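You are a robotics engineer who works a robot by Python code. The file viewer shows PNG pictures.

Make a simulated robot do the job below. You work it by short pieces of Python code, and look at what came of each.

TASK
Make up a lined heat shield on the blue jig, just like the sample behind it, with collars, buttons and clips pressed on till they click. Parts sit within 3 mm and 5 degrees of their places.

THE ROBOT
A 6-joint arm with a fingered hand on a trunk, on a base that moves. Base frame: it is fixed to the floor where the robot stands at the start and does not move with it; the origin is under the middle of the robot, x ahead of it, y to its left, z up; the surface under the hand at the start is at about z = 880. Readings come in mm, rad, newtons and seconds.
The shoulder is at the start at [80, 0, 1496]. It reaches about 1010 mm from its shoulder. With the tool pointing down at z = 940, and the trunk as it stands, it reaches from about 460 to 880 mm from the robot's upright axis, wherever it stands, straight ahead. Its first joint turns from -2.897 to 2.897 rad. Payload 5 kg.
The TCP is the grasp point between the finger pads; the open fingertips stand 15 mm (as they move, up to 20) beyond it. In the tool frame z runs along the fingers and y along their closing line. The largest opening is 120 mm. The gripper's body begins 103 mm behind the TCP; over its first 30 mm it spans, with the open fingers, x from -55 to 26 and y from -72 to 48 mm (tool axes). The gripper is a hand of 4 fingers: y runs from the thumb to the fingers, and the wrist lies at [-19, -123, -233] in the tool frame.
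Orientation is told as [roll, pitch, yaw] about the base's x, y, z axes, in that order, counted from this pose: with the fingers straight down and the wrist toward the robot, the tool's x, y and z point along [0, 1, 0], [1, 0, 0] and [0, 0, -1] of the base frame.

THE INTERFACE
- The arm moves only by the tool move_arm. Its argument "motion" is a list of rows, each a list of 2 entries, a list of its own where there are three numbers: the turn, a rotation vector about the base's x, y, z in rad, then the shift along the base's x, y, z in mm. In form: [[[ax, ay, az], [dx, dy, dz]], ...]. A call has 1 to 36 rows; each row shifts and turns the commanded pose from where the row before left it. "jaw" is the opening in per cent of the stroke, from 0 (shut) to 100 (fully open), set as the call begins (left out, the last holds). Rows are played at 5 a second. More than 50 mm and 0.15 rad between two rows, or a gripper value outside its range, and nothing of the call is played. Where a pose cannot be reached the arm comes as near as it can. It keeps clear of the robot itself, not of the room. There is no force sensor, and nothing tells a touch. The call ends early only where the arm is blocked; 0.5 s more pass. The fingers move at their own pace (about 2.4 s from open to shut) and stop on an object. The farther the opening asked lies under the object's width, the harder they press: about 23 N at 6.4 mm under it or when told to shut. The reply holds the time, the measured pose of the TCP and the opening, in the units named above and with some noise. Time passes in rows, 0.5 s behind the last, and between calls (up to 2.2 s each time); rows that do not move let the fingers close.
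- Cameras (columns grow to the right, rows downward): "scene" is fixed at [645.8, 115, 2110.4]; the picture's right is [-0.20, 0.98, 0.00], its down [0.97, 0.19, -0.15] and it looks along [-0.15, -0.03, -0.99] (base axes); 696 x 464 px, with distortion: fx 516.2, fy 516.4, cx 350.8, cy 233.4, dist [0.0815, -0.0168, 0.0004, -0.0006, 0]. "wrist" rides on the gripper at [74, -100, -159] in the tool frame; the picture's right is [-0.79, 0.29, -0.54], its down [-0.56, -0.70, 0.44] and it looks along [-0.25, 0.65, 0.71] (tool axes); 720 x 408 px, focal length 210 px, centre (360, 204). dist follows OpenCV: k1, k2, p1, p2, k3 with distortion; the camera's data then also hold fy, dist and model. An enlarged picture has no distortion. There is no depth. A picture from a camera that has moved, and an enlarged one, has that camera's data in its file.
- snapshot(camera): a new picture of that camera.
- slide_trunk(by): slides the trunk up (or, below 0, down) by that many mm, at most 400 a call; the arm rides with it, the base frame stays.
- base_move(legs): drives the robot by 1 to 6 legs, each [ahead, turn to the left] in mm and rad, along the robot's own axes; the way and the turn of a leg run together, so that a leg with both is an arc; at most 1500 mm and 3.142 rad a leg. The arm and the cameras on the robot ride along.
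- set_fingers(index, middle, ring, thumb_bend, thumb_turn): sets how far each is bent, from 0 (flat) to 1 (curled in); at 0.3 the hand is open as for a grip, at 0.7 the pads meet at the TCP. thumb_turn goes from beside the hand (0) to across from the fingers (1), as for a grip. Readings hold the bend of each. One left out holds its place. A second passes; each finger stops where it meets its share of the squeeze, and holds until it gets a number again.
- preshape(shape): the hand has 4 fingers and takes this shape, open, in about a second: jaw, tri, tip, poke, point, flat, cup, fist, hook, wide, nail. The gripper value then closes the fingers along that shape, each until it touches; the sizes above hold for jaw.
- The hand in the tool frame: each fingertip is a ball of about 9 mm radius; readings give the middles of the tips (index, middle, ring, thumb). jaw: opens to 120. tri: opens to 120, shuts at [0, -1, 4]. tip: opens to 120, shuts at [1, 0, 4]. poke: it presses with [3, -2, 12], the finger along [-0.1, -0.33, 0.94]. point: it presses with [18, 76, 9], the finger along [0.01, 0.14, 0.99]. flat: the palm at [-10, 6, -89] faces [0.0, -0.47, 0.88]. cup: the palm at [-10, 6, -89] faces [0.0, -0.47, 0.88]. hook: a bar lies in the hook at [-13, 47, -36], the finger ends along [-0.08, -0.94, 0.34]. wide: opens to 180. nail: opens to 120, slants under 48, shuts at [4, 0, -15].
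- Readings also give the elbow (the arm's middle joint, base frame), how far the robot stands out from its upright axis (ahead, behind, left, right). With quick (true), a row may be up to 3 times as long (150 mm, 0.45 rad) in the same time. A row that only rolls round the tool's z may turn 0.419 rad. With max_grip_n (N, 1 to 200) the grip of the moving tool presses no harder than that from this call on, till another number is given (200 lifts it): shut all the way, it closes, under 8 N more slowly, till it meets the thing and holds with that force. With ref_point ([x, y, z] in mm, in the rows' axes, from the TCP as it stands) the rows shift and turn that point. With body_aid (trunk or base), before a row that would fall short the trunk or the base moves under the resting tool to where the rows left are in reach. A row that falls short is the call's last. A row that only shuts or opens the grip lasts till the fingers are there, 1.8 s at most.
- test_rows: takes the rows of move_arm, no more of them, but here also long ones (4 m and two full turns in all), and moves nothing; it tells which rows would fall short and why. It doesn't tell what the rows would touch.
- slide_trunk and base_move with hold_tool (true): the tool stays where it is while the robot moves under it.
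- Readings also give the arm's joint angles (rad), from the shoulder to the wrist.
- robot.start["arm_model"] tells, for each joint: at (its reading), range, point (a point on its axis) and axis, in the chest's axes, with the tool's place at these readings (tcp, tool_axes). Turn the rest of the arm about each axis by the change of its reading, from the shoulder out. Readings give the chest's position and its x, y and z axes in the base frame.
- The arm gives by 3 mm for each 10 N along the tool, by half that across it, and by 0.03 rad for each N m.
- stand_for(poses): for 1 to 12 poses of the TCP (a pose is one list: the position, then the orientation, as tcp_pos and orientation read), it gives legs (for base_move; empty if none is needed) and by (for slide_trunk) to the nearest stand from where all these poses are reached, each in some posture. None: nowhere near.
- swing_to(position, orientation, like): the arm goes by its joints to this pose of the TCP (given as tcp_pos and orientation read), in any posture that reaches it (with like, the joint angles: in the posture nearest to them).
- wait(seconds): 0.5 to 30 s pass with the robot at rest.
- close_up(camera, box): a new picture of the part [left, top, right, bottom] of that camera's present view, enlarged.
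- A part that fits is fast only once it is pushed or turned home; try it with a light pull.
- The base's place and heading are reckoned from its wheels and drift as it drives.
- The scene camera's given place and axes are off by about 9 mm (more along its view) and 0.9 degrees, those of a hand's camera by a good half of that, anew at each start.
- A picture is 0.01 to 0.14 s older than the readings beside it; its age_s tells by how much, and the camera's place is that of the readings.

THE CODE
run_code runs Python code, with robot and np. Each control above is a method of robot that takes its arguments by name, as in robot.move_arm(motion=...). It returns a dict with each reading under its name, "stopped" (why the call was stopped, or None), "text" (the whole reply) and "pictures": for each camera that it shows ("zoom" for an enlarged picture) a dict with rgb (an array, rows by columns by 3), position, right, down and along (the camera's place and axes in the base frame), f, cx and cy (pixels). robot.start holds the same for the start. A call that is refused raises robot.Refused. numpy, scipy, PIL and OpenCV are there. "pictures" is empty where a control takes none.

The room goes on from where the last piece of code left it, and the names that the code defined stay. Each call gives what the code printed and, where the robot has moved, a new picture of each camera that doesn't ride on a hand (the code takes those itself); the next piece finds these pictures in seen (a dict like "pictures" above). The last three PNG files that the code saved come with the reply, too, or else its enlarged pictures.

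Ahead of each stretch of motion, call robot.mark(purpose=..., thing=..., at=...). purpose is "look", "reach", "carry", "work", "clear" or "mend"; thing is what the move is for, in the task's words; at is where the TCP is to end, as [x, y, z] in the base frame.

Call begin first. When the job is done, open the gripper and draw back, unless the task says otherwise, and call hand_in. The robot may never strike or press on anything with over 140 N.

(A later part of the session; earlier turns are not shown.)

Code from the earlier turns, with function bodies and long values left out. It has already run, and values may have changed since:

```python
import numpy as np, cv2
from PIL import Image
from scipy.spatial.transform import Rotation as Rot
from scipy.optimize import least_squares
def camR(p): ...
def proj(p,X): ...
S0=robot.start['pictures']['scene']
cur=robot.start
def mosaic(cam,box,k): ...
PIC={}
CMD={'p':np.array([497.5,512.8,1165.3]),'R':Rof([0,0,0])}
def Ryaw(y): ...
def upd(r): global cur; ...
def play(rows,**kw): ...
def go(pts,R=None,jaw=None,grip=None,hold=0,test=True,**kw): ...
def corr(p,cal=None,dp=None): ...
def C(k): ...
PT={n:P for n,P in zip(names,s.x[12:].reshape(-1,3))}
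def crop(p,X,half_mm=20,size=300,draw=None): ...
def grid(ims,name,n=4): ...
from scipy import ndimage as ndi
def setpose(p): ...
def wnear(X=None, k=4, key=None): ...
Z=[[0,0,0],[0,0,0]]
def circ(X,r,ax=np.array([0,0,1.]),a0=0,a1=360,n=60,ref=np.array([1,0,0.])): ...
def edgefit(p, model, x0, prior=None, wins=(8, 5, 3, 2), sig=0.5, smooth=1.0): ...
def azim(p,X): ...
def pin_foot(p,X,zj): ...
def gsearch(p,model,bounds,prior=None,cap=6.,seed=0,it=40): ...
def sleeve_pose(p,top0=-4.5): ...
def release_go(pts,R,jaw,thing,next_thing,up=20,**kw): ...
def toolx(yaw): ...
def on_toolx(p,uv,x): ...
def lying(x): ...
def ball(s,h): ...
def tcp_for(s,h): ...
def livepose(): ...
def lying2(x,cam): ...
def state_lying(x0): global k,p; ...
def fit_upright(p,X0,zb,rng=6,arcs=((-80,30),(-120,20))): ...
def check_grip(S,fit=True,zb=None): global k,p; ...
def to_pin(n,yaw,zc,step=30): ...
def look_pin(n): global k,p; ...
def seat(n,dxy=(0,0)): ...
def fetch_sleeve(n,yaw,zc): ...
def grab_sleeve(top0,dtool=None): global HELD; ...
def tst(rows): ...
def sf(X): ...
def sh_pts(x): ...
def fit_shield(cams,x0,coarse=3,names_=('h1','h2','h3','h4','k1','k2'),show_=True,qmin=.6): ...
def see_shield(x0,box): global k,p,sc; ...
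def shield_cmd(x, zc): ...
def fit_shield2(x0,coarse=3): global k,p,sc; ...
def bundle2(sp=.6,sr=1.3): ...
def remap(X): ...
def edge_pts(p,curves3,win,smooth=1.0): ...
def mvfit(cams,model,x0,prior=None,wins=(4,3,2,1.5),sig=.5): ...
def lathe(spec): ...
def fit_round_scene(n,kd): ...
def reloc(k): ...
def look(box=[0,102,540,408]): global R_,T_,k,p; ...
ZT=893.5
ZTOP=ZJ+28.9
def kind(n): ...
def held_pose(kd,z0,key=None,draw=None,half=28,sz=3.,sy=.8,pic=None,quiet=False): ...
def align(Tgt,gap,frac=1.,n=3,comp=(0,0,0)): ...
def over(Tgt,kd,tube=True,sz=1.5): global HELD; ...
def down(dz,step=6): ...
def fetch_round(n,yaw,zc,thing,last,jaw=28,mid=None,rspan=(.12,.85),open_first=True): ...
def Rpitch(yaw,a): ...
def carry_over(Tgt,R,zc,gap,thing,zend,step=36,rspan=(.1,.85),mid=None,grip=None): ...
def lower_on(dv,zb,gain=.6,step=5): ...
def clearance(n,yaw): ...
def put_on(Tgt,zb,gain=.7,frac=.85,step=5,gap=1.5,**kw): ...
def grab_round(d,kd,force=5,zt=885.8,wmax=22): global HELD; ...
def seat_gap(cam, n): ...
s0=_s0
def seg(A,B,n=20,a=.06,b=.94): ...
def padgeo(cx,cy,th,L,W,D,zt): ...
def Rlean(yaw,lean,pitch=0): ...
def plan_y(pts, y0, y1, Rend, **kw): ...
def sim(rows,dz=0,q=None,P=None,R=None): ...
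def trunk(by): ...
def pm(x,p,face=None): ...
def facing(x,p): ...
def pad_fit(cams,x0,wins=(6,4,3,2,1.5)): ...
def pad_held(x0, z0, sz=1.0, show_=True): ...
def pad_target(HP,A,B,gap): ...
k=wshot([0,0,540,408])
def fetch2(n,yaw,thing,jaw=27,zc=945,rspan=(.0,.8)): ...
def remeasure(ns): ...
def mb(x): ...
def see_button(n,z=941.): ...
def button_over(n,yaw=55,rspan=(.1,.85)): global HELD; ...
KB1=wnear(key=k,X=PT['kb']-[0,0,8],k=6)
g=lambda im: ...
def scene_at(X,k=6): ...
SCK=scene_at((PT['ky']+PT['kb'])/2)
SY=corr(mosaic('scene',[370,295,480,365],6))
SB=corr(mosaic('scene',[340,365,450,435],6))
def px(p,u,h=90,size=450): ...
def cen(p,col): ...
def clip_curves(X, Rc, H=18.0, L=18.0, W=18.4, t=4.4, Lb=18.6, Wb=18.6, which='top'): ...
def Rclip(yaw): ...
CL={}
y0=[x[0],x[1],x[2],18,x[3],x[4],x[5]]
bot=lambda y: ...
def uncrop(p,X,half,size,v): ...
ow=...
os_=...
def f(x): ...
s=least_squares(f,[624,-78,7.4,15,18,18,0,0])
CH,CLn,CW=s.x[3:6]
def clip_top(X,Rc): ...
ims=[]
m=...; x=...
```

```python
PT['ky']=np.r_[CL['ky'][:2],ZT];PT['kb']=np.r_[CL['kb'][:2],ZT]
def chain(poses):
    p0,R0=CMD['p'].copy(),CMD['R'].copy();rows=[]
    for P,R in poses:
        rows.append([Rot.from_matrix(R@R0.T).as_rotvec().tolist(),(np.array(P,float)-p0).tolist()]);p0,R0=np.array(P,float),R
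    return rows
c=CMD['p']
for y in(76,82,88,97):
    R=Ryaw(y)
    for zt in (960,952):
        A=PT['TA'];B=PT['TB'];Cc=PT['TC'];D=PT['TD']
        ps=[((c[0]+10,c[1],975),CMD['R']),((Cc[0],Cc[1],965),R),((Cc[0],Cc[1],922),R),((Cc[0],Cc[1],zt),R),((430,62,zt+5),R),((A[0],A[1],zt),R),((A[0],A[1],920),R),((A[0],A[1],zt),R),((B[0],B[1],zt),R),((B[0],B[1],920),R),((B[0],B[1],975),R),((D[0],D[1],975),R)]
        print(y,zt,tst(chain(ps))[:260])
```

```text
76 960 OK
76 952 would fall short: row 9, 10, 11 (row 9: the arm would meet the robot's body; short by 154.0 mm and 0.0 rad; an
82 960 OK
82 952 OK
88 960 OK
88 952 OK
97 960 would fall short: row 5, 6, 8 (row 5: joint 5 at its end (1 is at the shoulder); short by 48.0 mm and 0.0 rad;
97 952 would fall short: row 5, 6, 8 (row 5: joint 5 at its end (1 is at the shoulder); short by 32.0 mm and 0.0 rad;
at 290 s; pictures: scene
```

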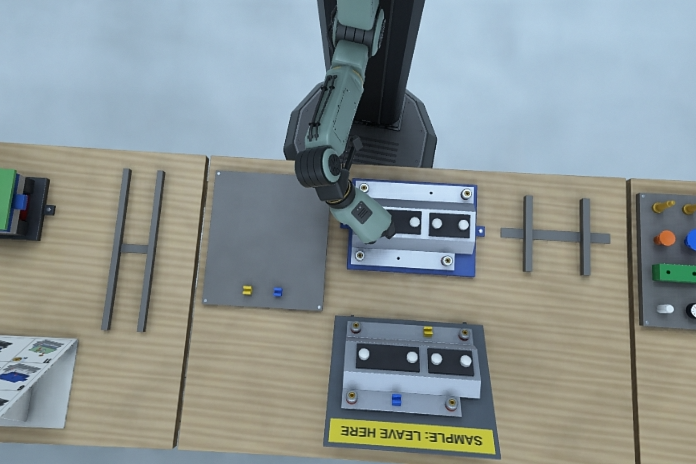

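```python
c=CMD['p'].copy()
robot.mark(purpose='clear',thing='button',at=[450.,98.,978.])
play([Z],jaw=27)
go([(c[0],c[1],968),(455,97,980)],Ryaw(66),rad=15,step=30,rspan=(.45,1))
upd(robot.preshape(shape='tip'))
R=Ryaw(85);P=PT['TC']-R@[1,-1,0]+[1,1.3,0]
robot.mark(purpose='reach',thing='collar',at=[P[0],P[1],940.])
go([(P[0],P[1],978),(P[0],P[1],947)],R,rad=25,step=14,rspan=(0,.7),jaw=3,grip=200)
print(cur['fingertips'],cur['bend'])
look([0,0,540,408]);print(T_,T_-CMD['p'])
def tips():
    ft=np.array(cur['fingertips']);return T_+R_@ft[0],T_+R_@ft[3]
a,b=tips();print('mid',(a+b)/2-PT['TC'],'sep',np.linalg.norm(a-b))
q=wnear(key=k,X=T_-[0,0,10],k=6);grid([g(crop(q,T_-[0,0,12],32,640,[(circ(PT['TC']+[0,0,1.2],9.98,n=30),(255,0,0)),([a,b],(255,255,0))])),np.pad(see_button('Jst1'),((120,120),(120,120),(0,0)))],'z1.png',2)
```

```text
t 291.2 tcp [429.6, 99.7, 934.4] ori [0.005, 0.02, 1.046] err [-1.63 -0.75  0.59] [ 3.  4. -1.] w 37.1 stop None
t 292.7 tcp [454.9, 97.4, 979.5] ori [0.007, 0.004, 1.152] err [-0.1  0.4 -0.5] [-1.  8.  0.] w 32.4 stop None
t 293.6 tcp [454.9, 97.4, 979.7] ori [0.005, 0.004, 1.152] err [-0.1  0.4 -0.3] [-2.  6.  0.] w 115.1 stop None
t 296.4 tcp [509.2, 92.5, 947.9] ori [0.004, 0.003, 1.486] err [-0.81 -1.12  0.9 ] [-3.  4.  2.] w 43.2 stop None
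[[0.4, 30.6, 4.6], [-11.9, -3.7, -56.0], [-32.9, -8.0, -66.0], [0.6, -32.1, 4.5]] [0.55, 0.93, 0.95, 0.54, 1.0]
reloc w102 ['tsNR', 'tsFR', 'TA', 'Jk1', 'Jk2'] [ 0.17 -0.09 -0.56 -0.75  0.32  1.13] 1.3
[509.21  92.39 947.25] [-0.8  -1.24  0.25]
mid [ 0.71  0.25 18.25] sep 62.70039872281514
button on Jst1 [ 0.03 -0.28] 1.0
at 298 s; pictures: scene, z1.png
```

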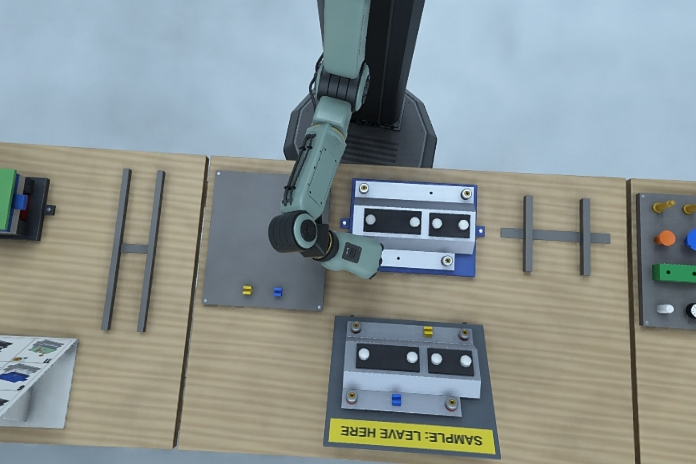

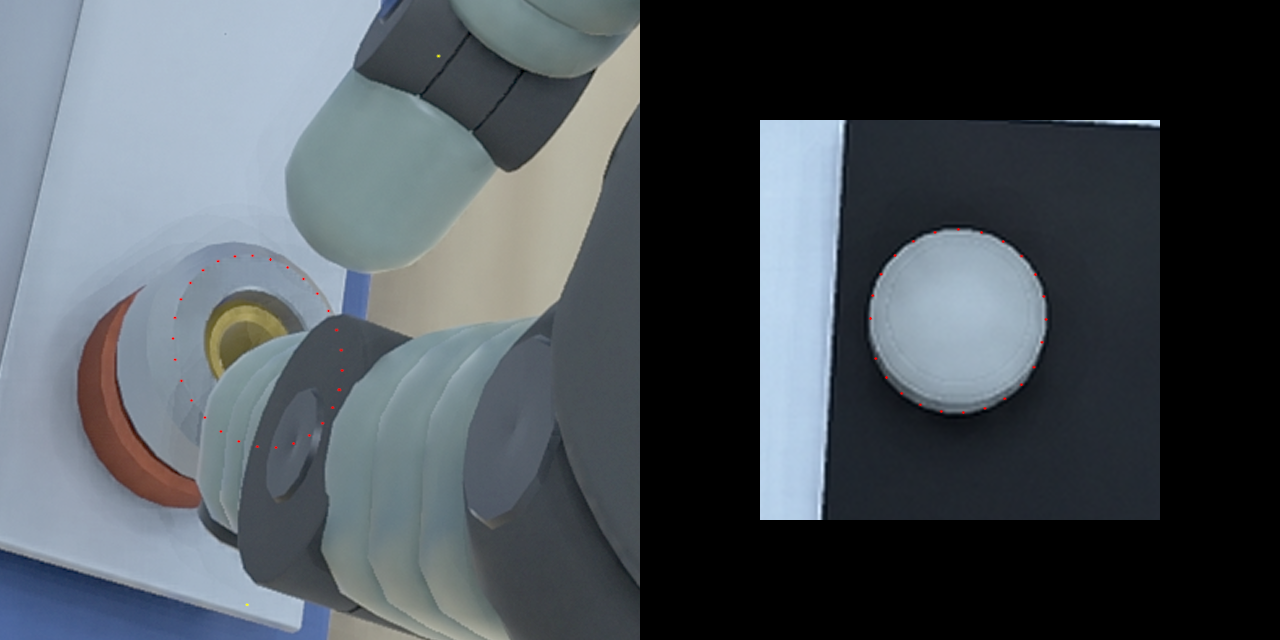

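```python
def collar_fit(q,n,a0=-200,a1=-20):
    X=PT['T'+n];ref=q['position']-X
    m=lambda x:[circ([x[0],x[1],ZTOP+x[2]],9.98,a0=a0,a1=a1-40,n=40,ref=ref),circ([x[0],x[1],ZTOP+x[2]],6.38,a0=a0,a1=a1,n=40,ref=ref),circ([x[0],x[1],ZTOP],4.1,a0=a0,a1=-110,n=24,ref=ref),circ([x[0],x[1],ZTOP+x[2]-8.8],11.99,a0=-80,a1=-10,n=24,ref=ref)]
    x,s_=gsearch(q,m,[(X[0]-2.5,X[0]+2.5),(X[1]-2.5,X[1]+2.5),(-1,3)],it=25);x,ql,E=edgefit(q,m,x,wins=(2,1.5))
    print('collar',n,'proud',x[2].round(2),x[:2]-X[:2],round(ql,2));return x,g(crop(q,X,20,640,[(np.vstack(m(x))[::2],(255,0,0))]))
look([0,0,540,408]);print(T_)
q=wnear(key=k,X=T_-[0,0,14],k=6)
x,im=collar_fit(q,'C');grid([im],'z1.png',1)
print(PIC[k]['state']['tcp_pos'])
zz=robot.close_up(camera='wrist',box=[300,170,420,238]);print(zz.keys());print(zz['text'][:600])
```

```text
reloc w103 ['tsNR', 'tsFR', 'TA', 'Jk1', 'Jk2'] [ 0.18 -0.08 -0.55 -0.8   0.37  1.07] 1.3
[509.22  92.38 947.25]
collar C proud -0.09 [0.49 0.73] 0.84
[509.2, 92.5, 947.9]
dict_keys(['stopped', 'text', '6.00 times; it has an f, cx and cy of its own', 'pictures'])
6.00 times; it has an f, cx and cy of its own
at 298 s; pictures: z1.png
```

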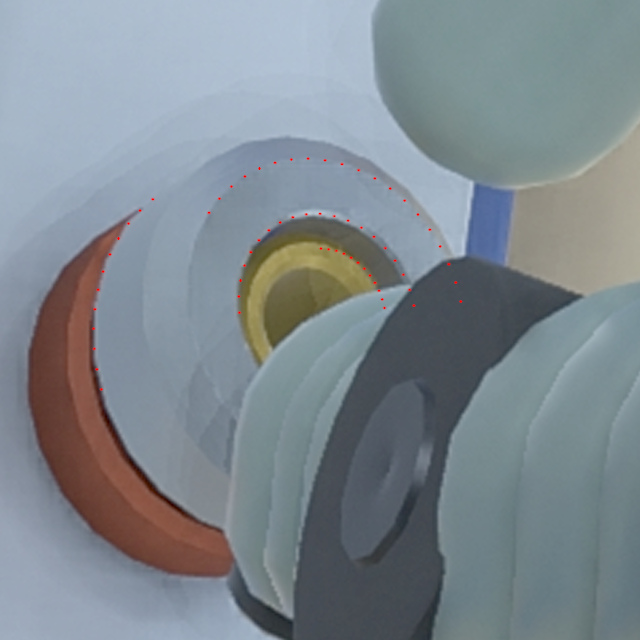

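```python
robot.mark(purpose='work',thing='collar',at=[509.,92.5,938.])
play([[[0,0,0],[0,0,-d]] for d in(3,4,3,2,1)])
print(cur['fingertips'],cur['bend'])
def pshot(X,name=None,half=20,size=640):
    look([0,0,540,408]);a,b=tips();print('true',T_,'over-travel',(T_-CMD['p']).round(1),'tips mid',(a+b)/2-X,'sep',np.linalg.norm(a-b).round(1))
    q=wnear(key=k,X=X,k=6);return q,g(crop(q,X,half,size))
im0=g(crop(q,PT['TC'],20,640))
q,im=pshot(PT['TC']);grid([im0,im],'z1.png',2)
```

```text
t 299.0 tcp [509.2, 92.1, 935.7] ori [0.003, 0.003, 1.486] err [-0.81 -1.52  1.7 ] [-3.  3.  2.] w 3.5 stop None
[[1.9, 11.1, 5.2], [-10.7, -3.7, -55.1], [-32.6, -7.3, -65.2], [-0.2, -11.7, 4.2]] [0.68, 0.93, 0.95, 0.69, 1.0]
reloc w104 ['scrL', 'tsFR', 'TA', 'Jk1', 'Jk2'] [ 0.5   0.38 -0.33 -0.82  0.15  0.61] 1.1
true [509.62  92.4  935.29] over-travel [-0.4 -1.2  1.3] tips mid [0.81 0.74 6.14] sep 22.9
at 299 s; pictures: scene, z1.png
```

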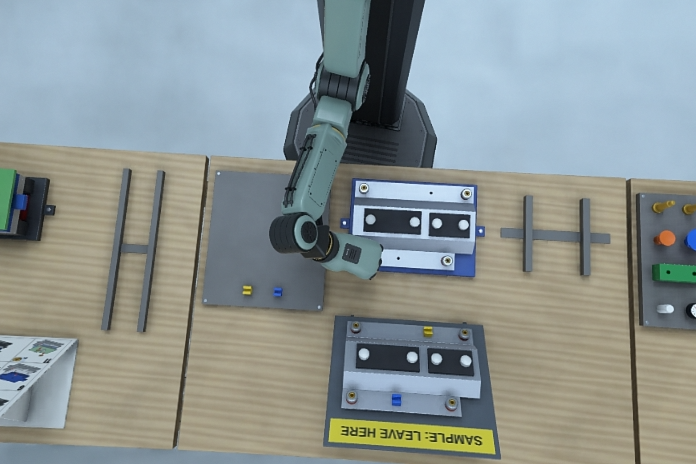

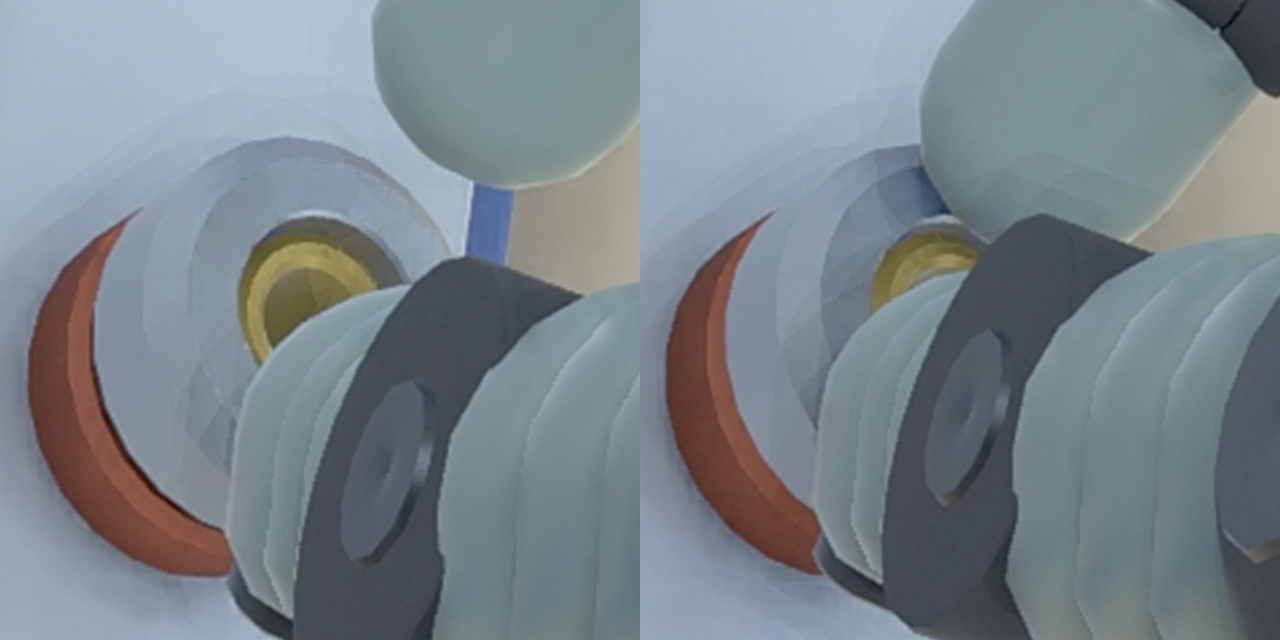

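```python
im1=im
play([[[0,0,0],[0,0,-d]] for d in(2.5,2.5,2)])
print(cur['fingertips'],cur['bend'])
q,im=pshot(PT['TC']);grid([im1,im],'z1.png',2)
```

```text
t 300.1 tcp [509.0, 93.1, 934.7] ori [-0.003, 0.003, 1.488] err [-1.01 -0.52  7.7 ] [-3. -3.  4.] w 3.2 stop None
[[2.3, 10.7, 4.6], [-10.8, -3.3, -62.1], [-32.8, -8.1, -72.0], [0.2, -9.1, 3.3]] [0.69, 0.96, 0.99, 0.69, 1.0]
reloc w105 ['scrL', 'tsFR', 'TA', 'Jk1', 'Jk2'] [ 0.22 -0.29 -0.12 -0.39  0.9  -1.84] 0.8
true [509.25  92.6  934.47] over-travel [-0.8 -1.   7.5] tips mid [0.16 2.08 6.06] sep 20.0
at 300 s; pictures: scene, z1.png
```

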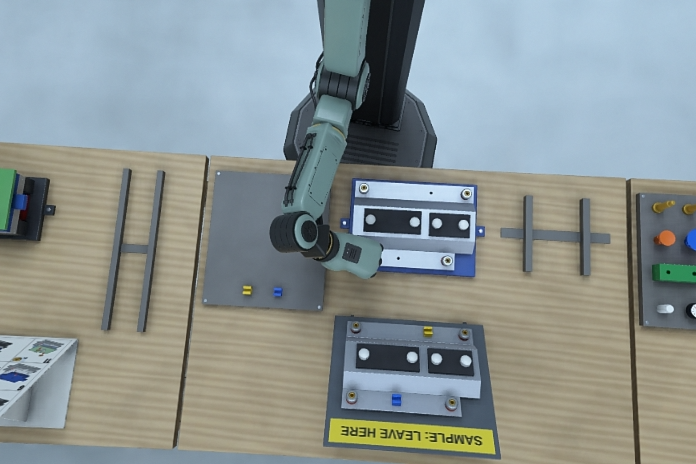

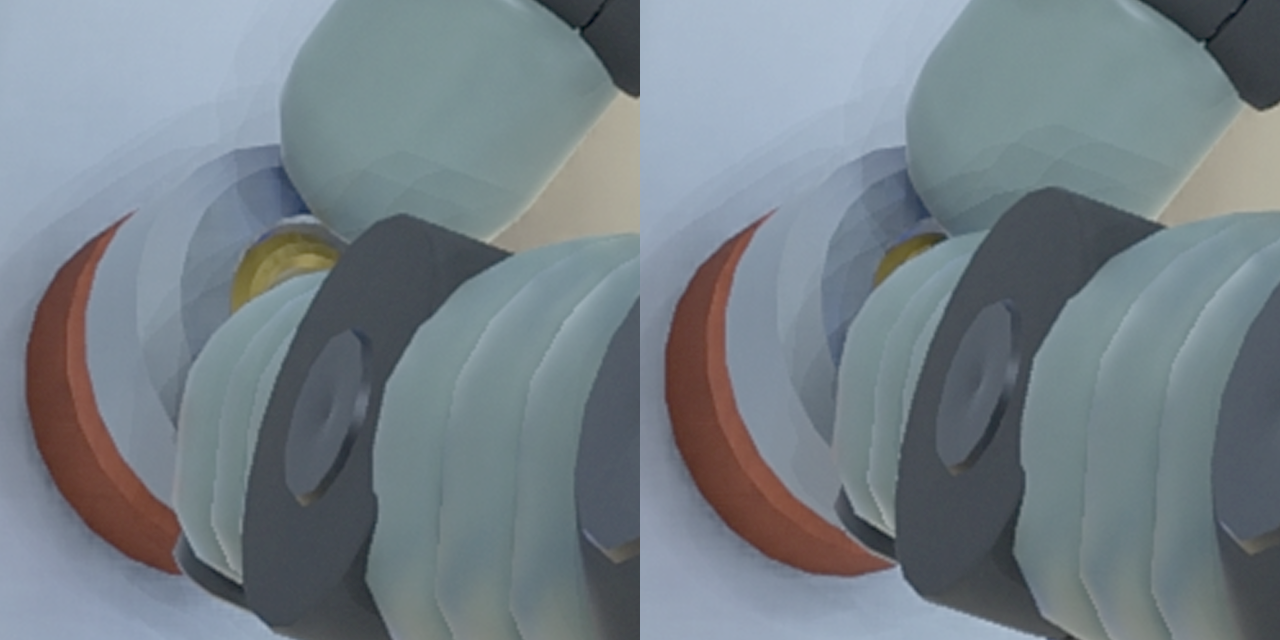

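```python
play([[[0,0,0],[0,0,d]] for d in(6,5,3)])
qa,ima=pshot(PT['TC'])
play([Z,Z,Z]+[[[0,0,0],[0,-.1,-d]] for d in(4,7,5)],jaw=28)
print(cur['fingertips'])
qb,imb=pshot(PT['TC']);grid([im0,ima,imb],'z1.png',3)
```

```text
t 301.2 tcp [508.5, 92.2, 941.4] ori [0.005, 0.001, 1.486] err [-1.51 -1.42  0.4 ] [-1.  5.  2.] w 3.5 stop None
reloc w106 ['scrL', 'tsFR', 'TA', 'Jk1', 'Jk2'] [ 0.19  0.85 -0.38 -2.29 -0.98  0.55] 1.1
true [508.8   92.73 940.89] over-travel [-1.2 -0.9 -0.1] tips mid [-0.49  0.82 11.69] sep 23.4
t 303.6 tcp [508.7, 93.5, 925.3] ori [0.005, 0.001, 1.486] err [-1.31  0.18  0.3 ] [-1.  5.  2.] w 31.7 stop None
[[1.5, 26.5, 4.9], [-11.1, -4.0, -56.0], [-33.6, -9.4, -64.7], [-0.3, -26.5, 4.6]]
reloc w107 ['scrL', 'tsFR', 'TA', 'Jk1', 'Jk2'] [ 0.15 -0.65  0.07 -2.87  0.11  0.82] 1.5
true [508.76  92.46 925.09] over-travel [-1.2 -0.9  0.1] tips mid [ 0.22  1.08 -4.11] sep 53.0
at 304 s; pictures: scene, z1.png
```

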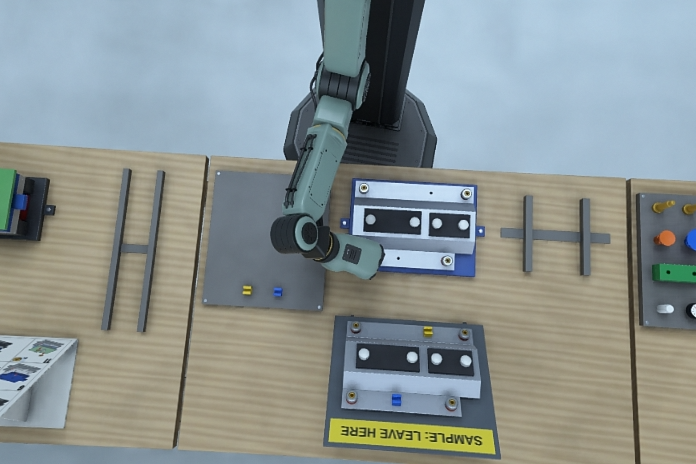

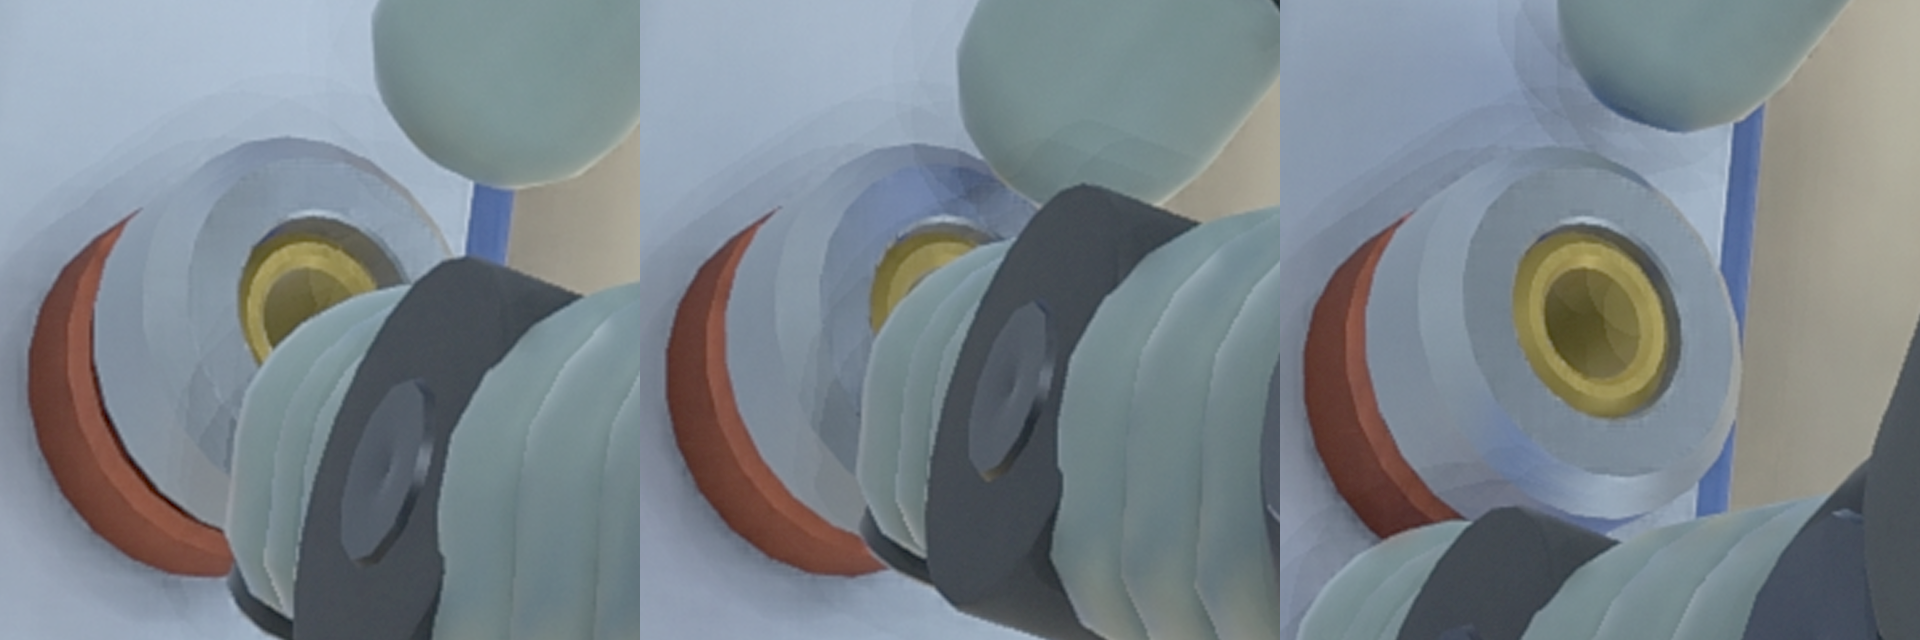

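```python
play([Z,Z,Z],jaw=0,max_grip_n=4.5);print(cur['fingertips'][0],cur['fingertips'][3])
qa,ima=pshot(PT['TC'])
play([[[0,0,0],[0,0,1.7]]]*2);print(cur['fingertips'][0],cur['fingertips'][3])
qb,imb=pshot(PT['TC']);grid([ima,imb],'z1.png',2)
```

```text
t 305.2 tcp [508.6, 93.4, 925.5] ori [0.005, 0.001, 1.486] err [-1.41  0.08  0.5 ] [-1.  5.  2.] w 18.0 stop None
[2.1, 17.7, 5.1] [-0.2, -19.9, 4.2]
reloc w108 ['tsFR', 'TA', 'TC', 'Jk1', 'Jk2'] [ 0.13 -0.57  0.04 -3.5  -0.19  0.66] 2.4
true [508.7   92.33 925.23] over-travel [-1.3 -1.   0.2] tips mid [-0.29 -0.12 -3.86] sep 37.7
t 305.9 tcp [509.7, 92.2, 928.0] ori [0.005, 0.003, 1.486] err [-0.31 -1.12 -0.4 ] [-3.  5.  2.] w 17.9 stop None
[2.1, 17.7, 5.1] [-0.2, -19.9, 4.2]
reloc w109 ['scrL', 'tsFR', 'TA', 'TC', 'Jk1', 'Jk2'] [-0.35  0.49 -0.25 -2.    0.32  0.36] 8.4
true [509.27  92.4  927.54] over-travel [-0.7 -0.9 -0.9] tips mid [ 0.28 -0.05 -1.55] sep 37.7
at 306 s; pictures: scene, z1.png
```

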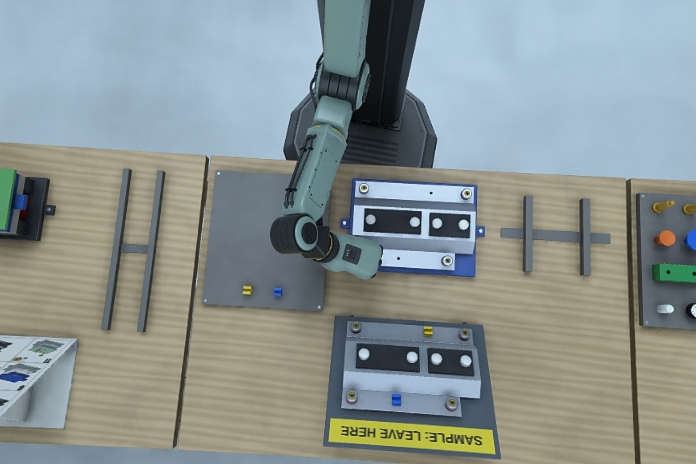

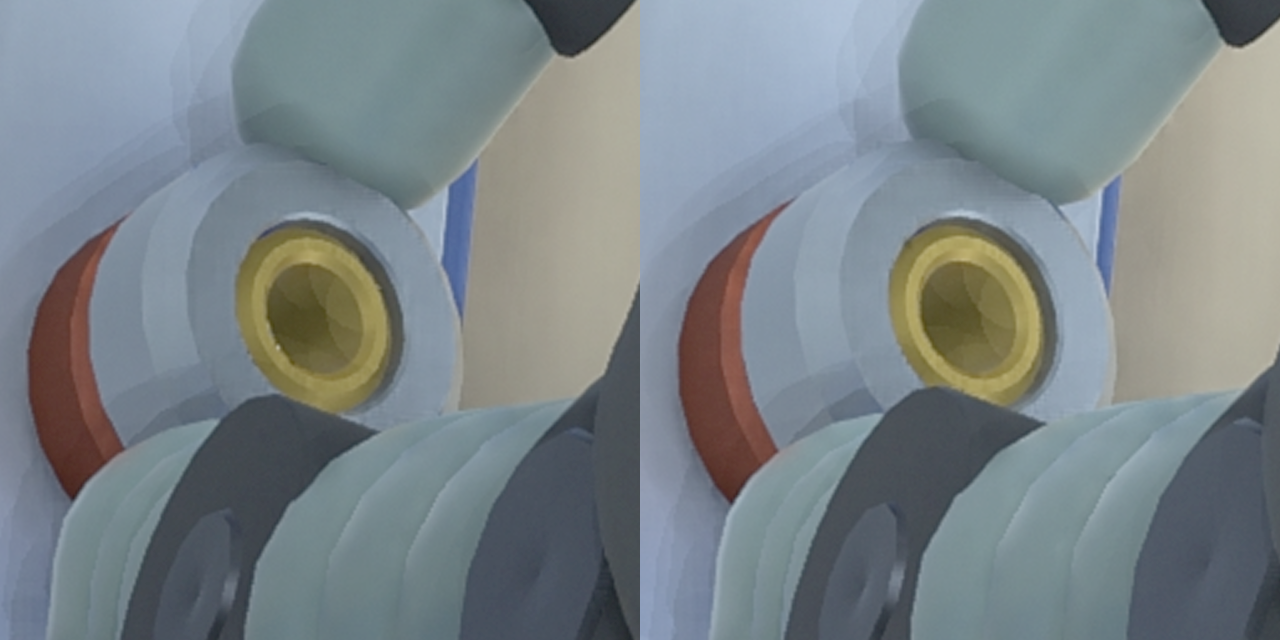

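```python
def let_go(thing,zup,dz=3.4,jaw=28):
    c=CMD['p'].copy();robot.mark(purpose='clear',thing=thing,at=[c[0],c[1],float(zup)])
    play([[[0,0,0],[0,0,-dz]]])
    h=zup-CMD['p'][2]
    play([Z,Z]+[[[0,0,0],[0,0,h*a]] for a in(.25,.45,.3)],jaw=jaw,max_grip_n=200)
def hover(X,yaw,via,zin,zh,thing,jaw=3,comp=(1,1,0),rspan=(0,.8),step=34):
    R=Ryaw(yaw);P=np.array(X)-R@[1,-.4,0]+comp
    robot.mark(purpose='reach',thing=thing,at=[P[0],P[1],float(zh-9)])
    go(list(via)+[(P[0],P[1],zin),(P[0],P[1],zh)],R,rad=25,step=step,rspan=rspan,jaw=jaw)
    print(cur['fingertips'][0],cur['fingertips'][3])
    return pshot(np.array(X))
let_go('collar',946)
q,im0=hover(PT['TA'],85,[(490,75,966),(430,55,966)],957,944,'collar')
grid([im0],'z1.png',1)
```

```text
t 306.4 tcp [510.1, 90.8, 926.5] ori [0.005, 0.001, 1.486] err [ 0.09 -2.52  1.5 ] [-1.  5.  2.] w 18.0 stop None
t 308.8 tcp [509.9, 92.4, 947.0] ori [0.003, 0.001, 1.486] err [-0.11 -0.92  1.  ] [-1.  3.  2.] w 31.7 stop None
t 310.8 tcp [351.0, 71.2, 943.6] ori [0.005, 0.001, 1.486] err [-0.28 -1.02 -0.4 ] [-1.  5.  2.] w 5.6 stop None
[1.7, 10.7, 5.4] [0.9, -11.4, 2.9]
reloc w110 ['tsNR', 'TC', 'Jk1'] [-0.27  0.36  0.24 -0.7   0.5   1.33] 2.4
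true [350.53  71.55 943.74] over-travel [-0.8 -0.7 -0.3] tips mid [-0.07  0.39 15.15] sep 22.3
at 311 s; pictures: scene, z1.png
```

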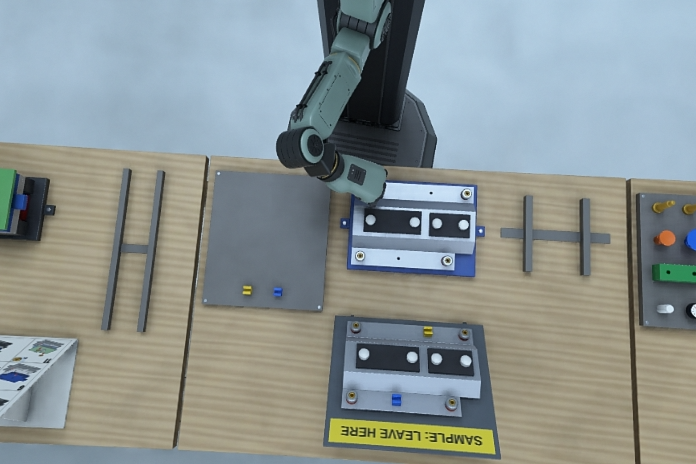

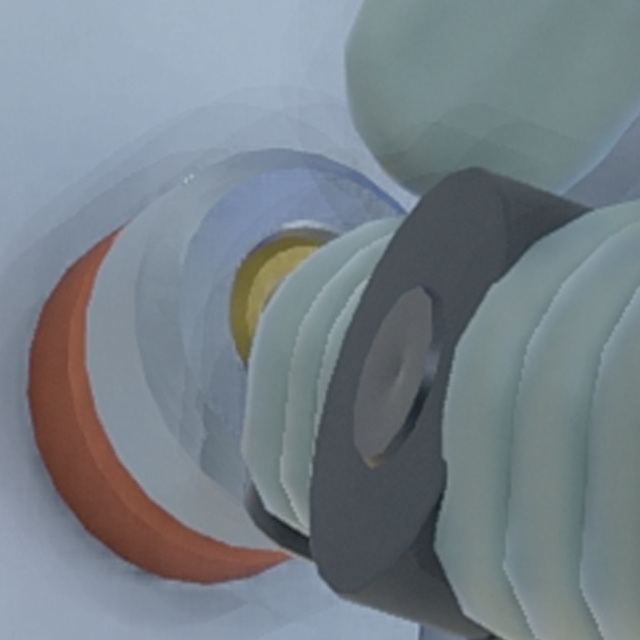

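```python
def press(X,zc,thing,gain=.6,dy=0):
    a,b=tips();e=np.array(X)-(a+b)/2+R_@[0,dy,0];e[2]=0
    if np.linalg.norm(e)<.6:e*=0
    h=CMD['p'][2]-zc;c=CMD['p'];robot.mark(purpose='work',thing=thing,at=[c[0],c[1],float(zc+7.5)])
    rows=[[[0,0,0],(e*gain*l+[0,0,-h*w]).tolist()] for l,w in zip((.7,.3,0,0,0,0),(.14,.2,.2,.18,.16,.12))]
    t=tst(rows);assert t=='OK',t
    play(rows,max_grip_n=200);print(cur['fingertips'][0],cur['fingertips'][3])
    return pshot(np.array(X))
def pull(X,zup,zg,jaw=28,lift=3.4,force=4.5):
    h=zup-CMD['p'][2];play([[[0,0,0],[0,0,h*w]] for w in(.4,.4,.2)])
    h=zup-zg;play([Z,Z,Z]+[[[0,0,0],[0,0,-h*w]] for w in(.25,.45,.3)],jaw=jaw)
    q0,i0=pshot(X)
    play([Z,Z,Z],jaw=0,max_grip_n=force);print(cur['fingertips'][0],cur['fingertips'][3])
    q1,i1=pshot(X)
    play([[[0,0,0],[0,0,lift/2]]]*2);print(cur['fingertips'][0],cur['fingertips'][3])
    q2,i2=pshot(X);return [i0,i1,i2]
q,im1=press(PT['TA'],927,'collar',dy=-.5)
grid([im0,im1],'z1.png',2)
```

```text
t 312.5 tcp [350.0, 70.7, 935.4] ori [-0.002, -0.003, 1.486] err [-1.3  -0.99  8.4 ] [ 3. -2.  2.] w 5.1 stop None
[2.9, 10.0, 3.5] [-0.5, -9.5, 2.7]
reloc w111 ['scrL', 'tsNR', 'TC', 'Jk1'] [ 1.04  0.63 -0.67 -0.64  0.08  0.91] 1.6
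true [350.94  71.31 934.66] over-travel [-0.4 -0.4  7.7] tips mid [0.52 0.75 7.11] sep 19.8
at 312 s; pictures: scene, z1.png
```

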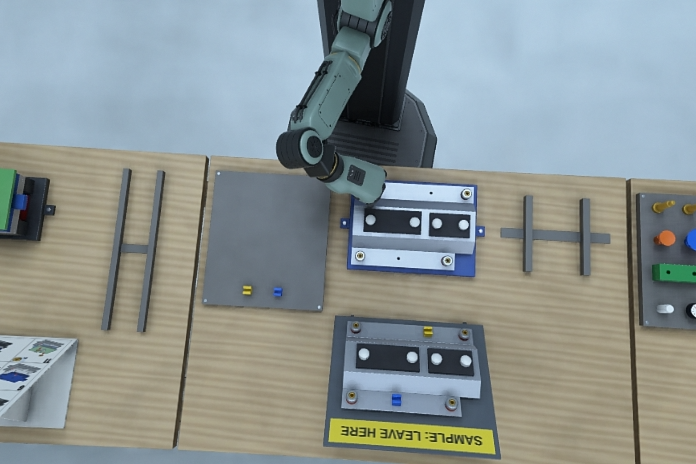

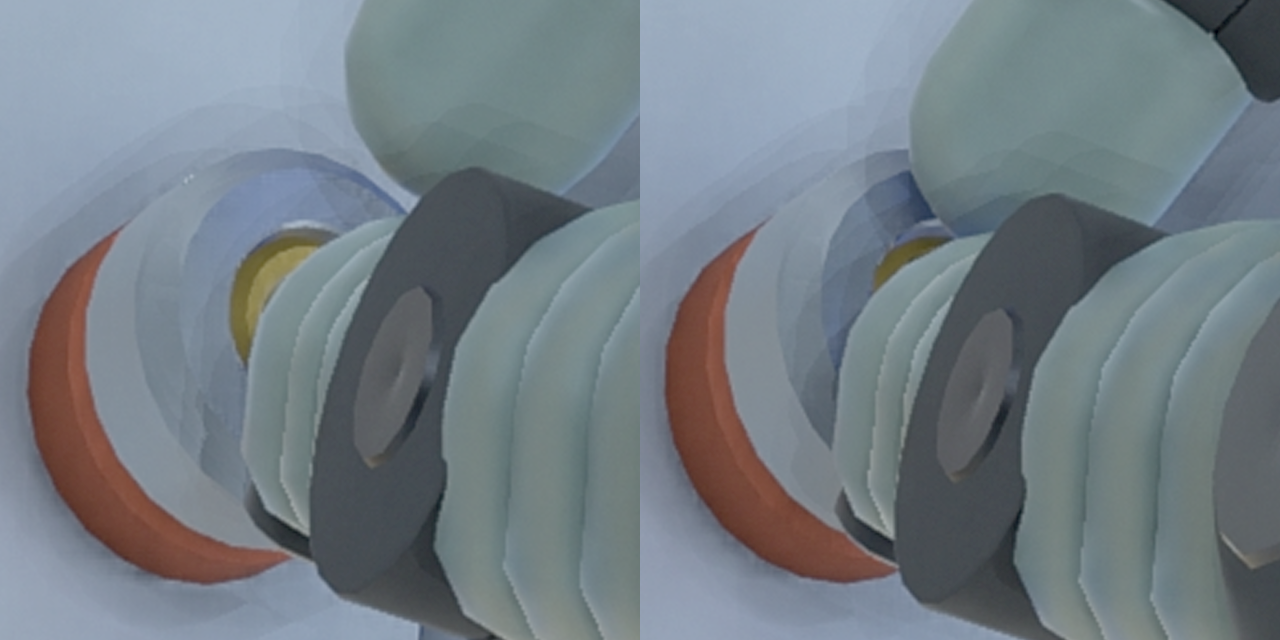

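```python
grid(pull(PT['TA'],939,925),'z1.png',3)
```

```text
t 313.6 tcp [350.7, 69.3, 939.8] ori [0.005, 0.001, 1.488] err [-0.6  -2.39  0.8 ] [-1.  5.  4.] w 5.1 stop None
t 315.9 tcp [351.1, 70.2, 925.2] ori [0.005, 0.001, 1.488] err [-0.2  -1.49  0.2 ] [-1.  5.  4.] w 30.7 stop None
reloc w112 ['tsNR', 'TC', 'Jk1'] [-0.58 -0.53  0.44 -0.47 -0.13  0.11] 1.7
true [350.53  69.6  925.61] over-travel [-0.8 -2.1  0.6] tips mid [ 0.7  -2.52 -3.24] sep 52.3
t 317.4 tcp [350.6, 70.3, 926.5] ori [0.005, 0.001, 1.488] err [-0.7  -1.39  1.5 ] [-1.  5.  4.] w 14.2 stop None
[1.3, 18.0, 5.3] [0.3, -19.2, 4.1]
reloc w113 ['tsNR', 'TC', 'Jk1'] [-0.16  0.02 -0.83 -0.65  0.28 -0.19] 1.9
true [350.41  70.2  925.59] over-travel [-0.9 -1.5  0.6] tips mid [ 0.29 -1.25 -3.56] sep 37.2
t 318.3 tcp [350.4, 70.3, 927.7] ori [0.005, 0.001, 1.488] err [-0.9  -1.39 -0.7 ] [-1.  5.  4.] w 14.0 stop None
[1.3, 18.0, 5.3] [-0.3, -18.1, 4.0]
reloc w114 ['tsNR', 'TC', 'Jk1'] [ 0.08 -0.38 -0.33 -1.16 -0.94 -0.33] 2.8
true [350.66  69.71 927.33] over-travel [-0.6 -2.  -1.1] tips mid [ 0.89 -1.22 -1.77] sep 36.2
at 318 s; pictures: scene, z1.png
```

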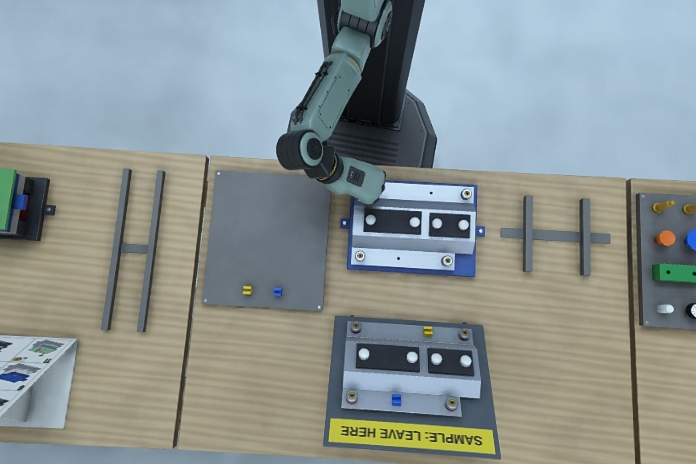

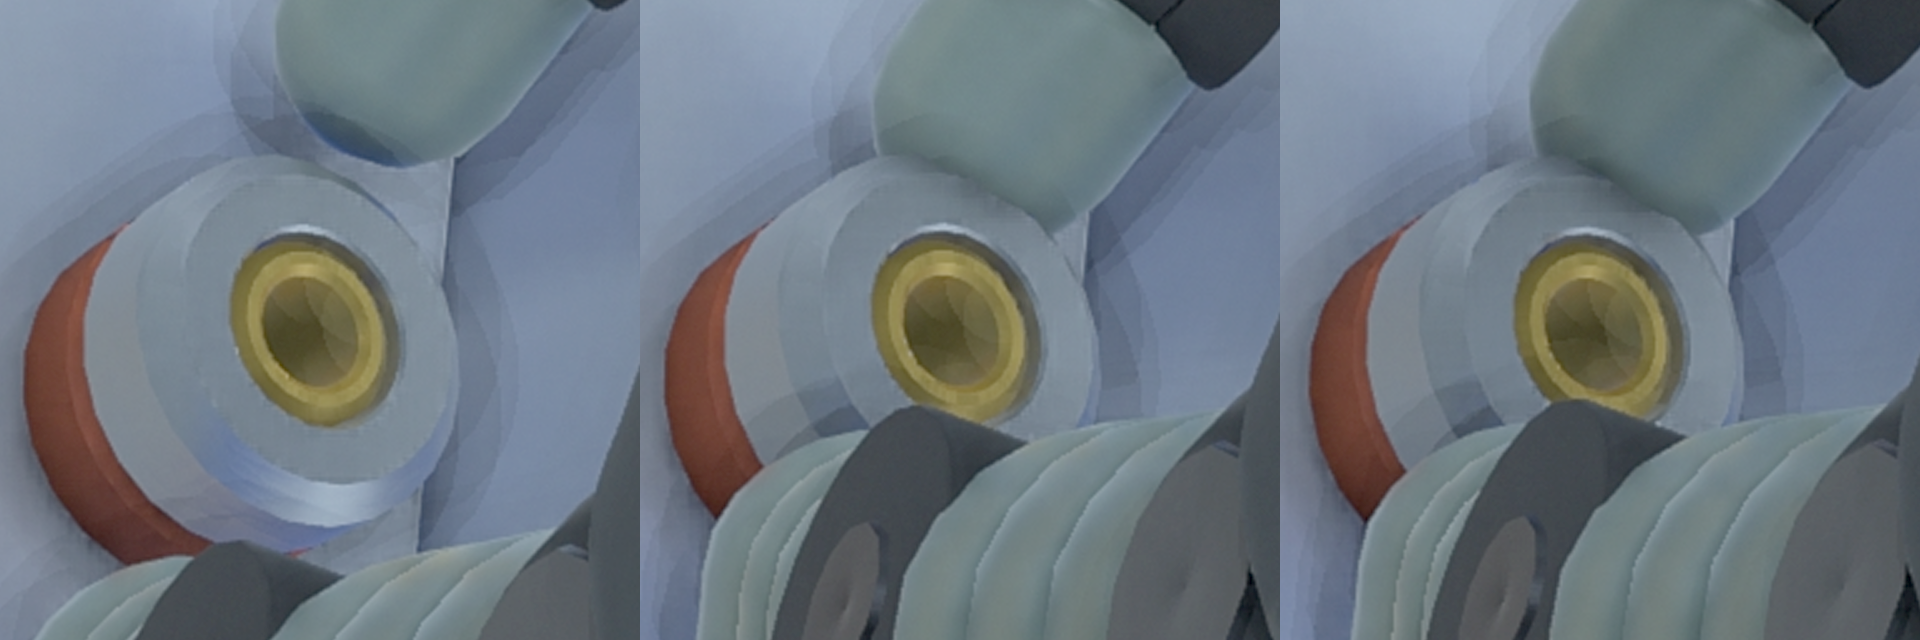

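```python
let_go('collar',946)
q,im0=hover(PT['TB'],85,[(347,100,955)],955,944,'collar',step=40)
a,b=tips();e=np.linalg.norm(((a+b)/2-PT['TB'])[:2])
assert e<3.5
q,im1=press(PT['TB'],927,'collar',dy=-.5)
grid([im0,im1],'z1.png',2)
```

```text
t 318.9 tcp [351.5, 70.4, 925.1] ori [0.004, 0.001, 1.488] err [ 0.2  -1.29  0.1 ] [-1.  4.  4.] w 14.1 stop None
t 321.3 tcp [352.5, 69.8, 946.5] ori [0.004, 0.001, 1.488] err [ 1.2  -1.89  0.5 ] [-1.  4.  4.] w 33.6 stop None
t 323.5 tcp [319.2, 306.8, 945.4] ori [0.005, 0.003, 1.488] err [-0.99 -3.36  1.4 ] [-3.  5.  4.] w 3.2 stop None
[3.6, 10.6, 5.0] [-0.1, -11.8, 3.6]
reloc w115 ['TD', 'Jk1'] [-1.07  0.7  -0.61  1.11 -0.2  -0.84] 0.7
true [318.24 307.61 944.91] over-travel [-2.  -2.6  0.9] tips mid [-1.74 -1.7  16.17] sep 22.7
t 324.9 tcp [319.1, 310.6, 935.0] ori [0.001, -0.005, 1.487] err [-2.1  -0.29  8.  ] [5. 1. 3.] w 4.4 stop None
[2.7, 9.6, 4.9] [-0.1, -11.8, 3.6]
reloc w116 ['TD', 'Jk1'] [ 0.2  -0.48 -0.48  0.01  0.31 -0.57] 0.4
true [319.31 310.07 934.49] over-travel [-1.9 -0.8  7.5] tips mid [-0.24  0.25  5.79] sep 21.6
at 325 s; pictures: scene, z1.png
```

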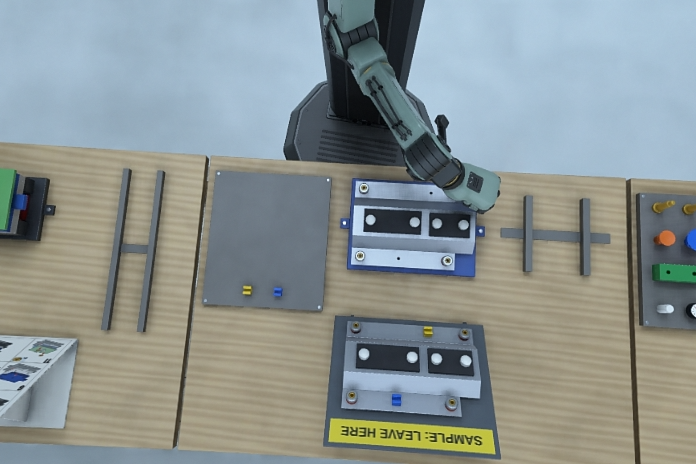

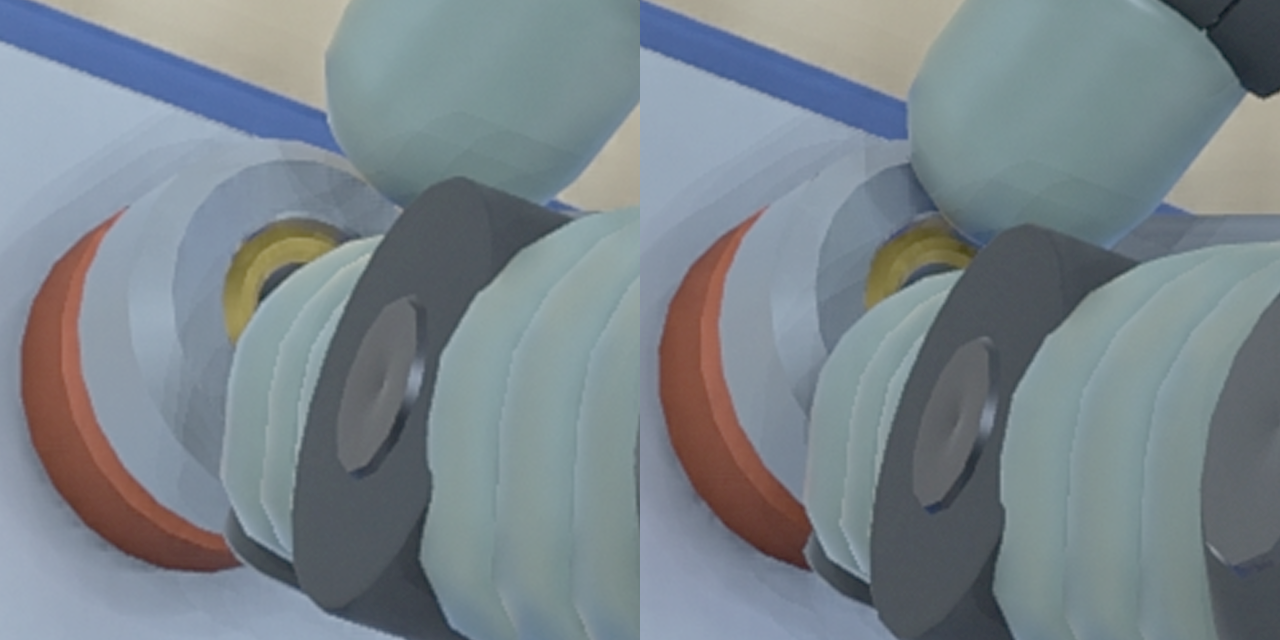

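```python
grid(pull(PT['TB'],939,924.5,lift=4),'z1.png',3)
```

```text
t 326.0 tcp [318.5, 310.4, 938.4] ori [0.006, 0.002, 1.486] err [-2.7  -0.49 -0.6 ] [-1.  6.  2.] w 1.8 stop None
t 328.3 tcp [321.4, 310.2, 923.6] ori [0.006, 0.002, 1.486] err [ 0.2  -0.69 -0.9 ] [-1.  6.  2.] w 30.2 stop None
reloc w117 ['TD', 'Jk1'] [-2.07  0.16  0.74  0.35 -0.33  0.54] 0.6
true [319.33 310.46 924.4 ] over-travel [-1.9 -0.4 -0.1] tips mid [ 0.89  0.92 -4.4 ] sep 50.8
t 329.9 tcp [321.3, 310.1, 923.7] ori [0.006, 0.002, 1.486] err [ 0.1  -0.79 -0.8 ] [-1.  6.  2.] w 15.8 stop None
[2.6, 15.5, 4.7] [-0.5, -20.3, 4.4]
reloc w118 ['TD', 'Jk1'] [-2.31 -0.21  0.87  0.08 -0.48  1.14] 0.8
true [318.96 310.   924.61] over-travel [-2.2 -0.9  0.1] tips mid [-0.47 -1.16 -4.37] sep 35.9
t 330.6 tcp [321.9, 309.8, 929.0] ori [0.006, 0.002, 1.486] err [ 0.7  -1.09  0.5 ] [-1.  6.  2.] w 16.8 stop None
[1.6, 17.0, 4.5] [-0.5, -20.3, 4.4]
reloc w119 [] [-0.98 -0.42 -0.85  0.    0.    0.  ] None
true [320.92 309.38 928.15] over-travel [-0.3 -1.5 -0.3] tips mid [ 2.05 -1.08 -0.74] sep 37.4
at 331 s; pictures: scene, z1.png
```

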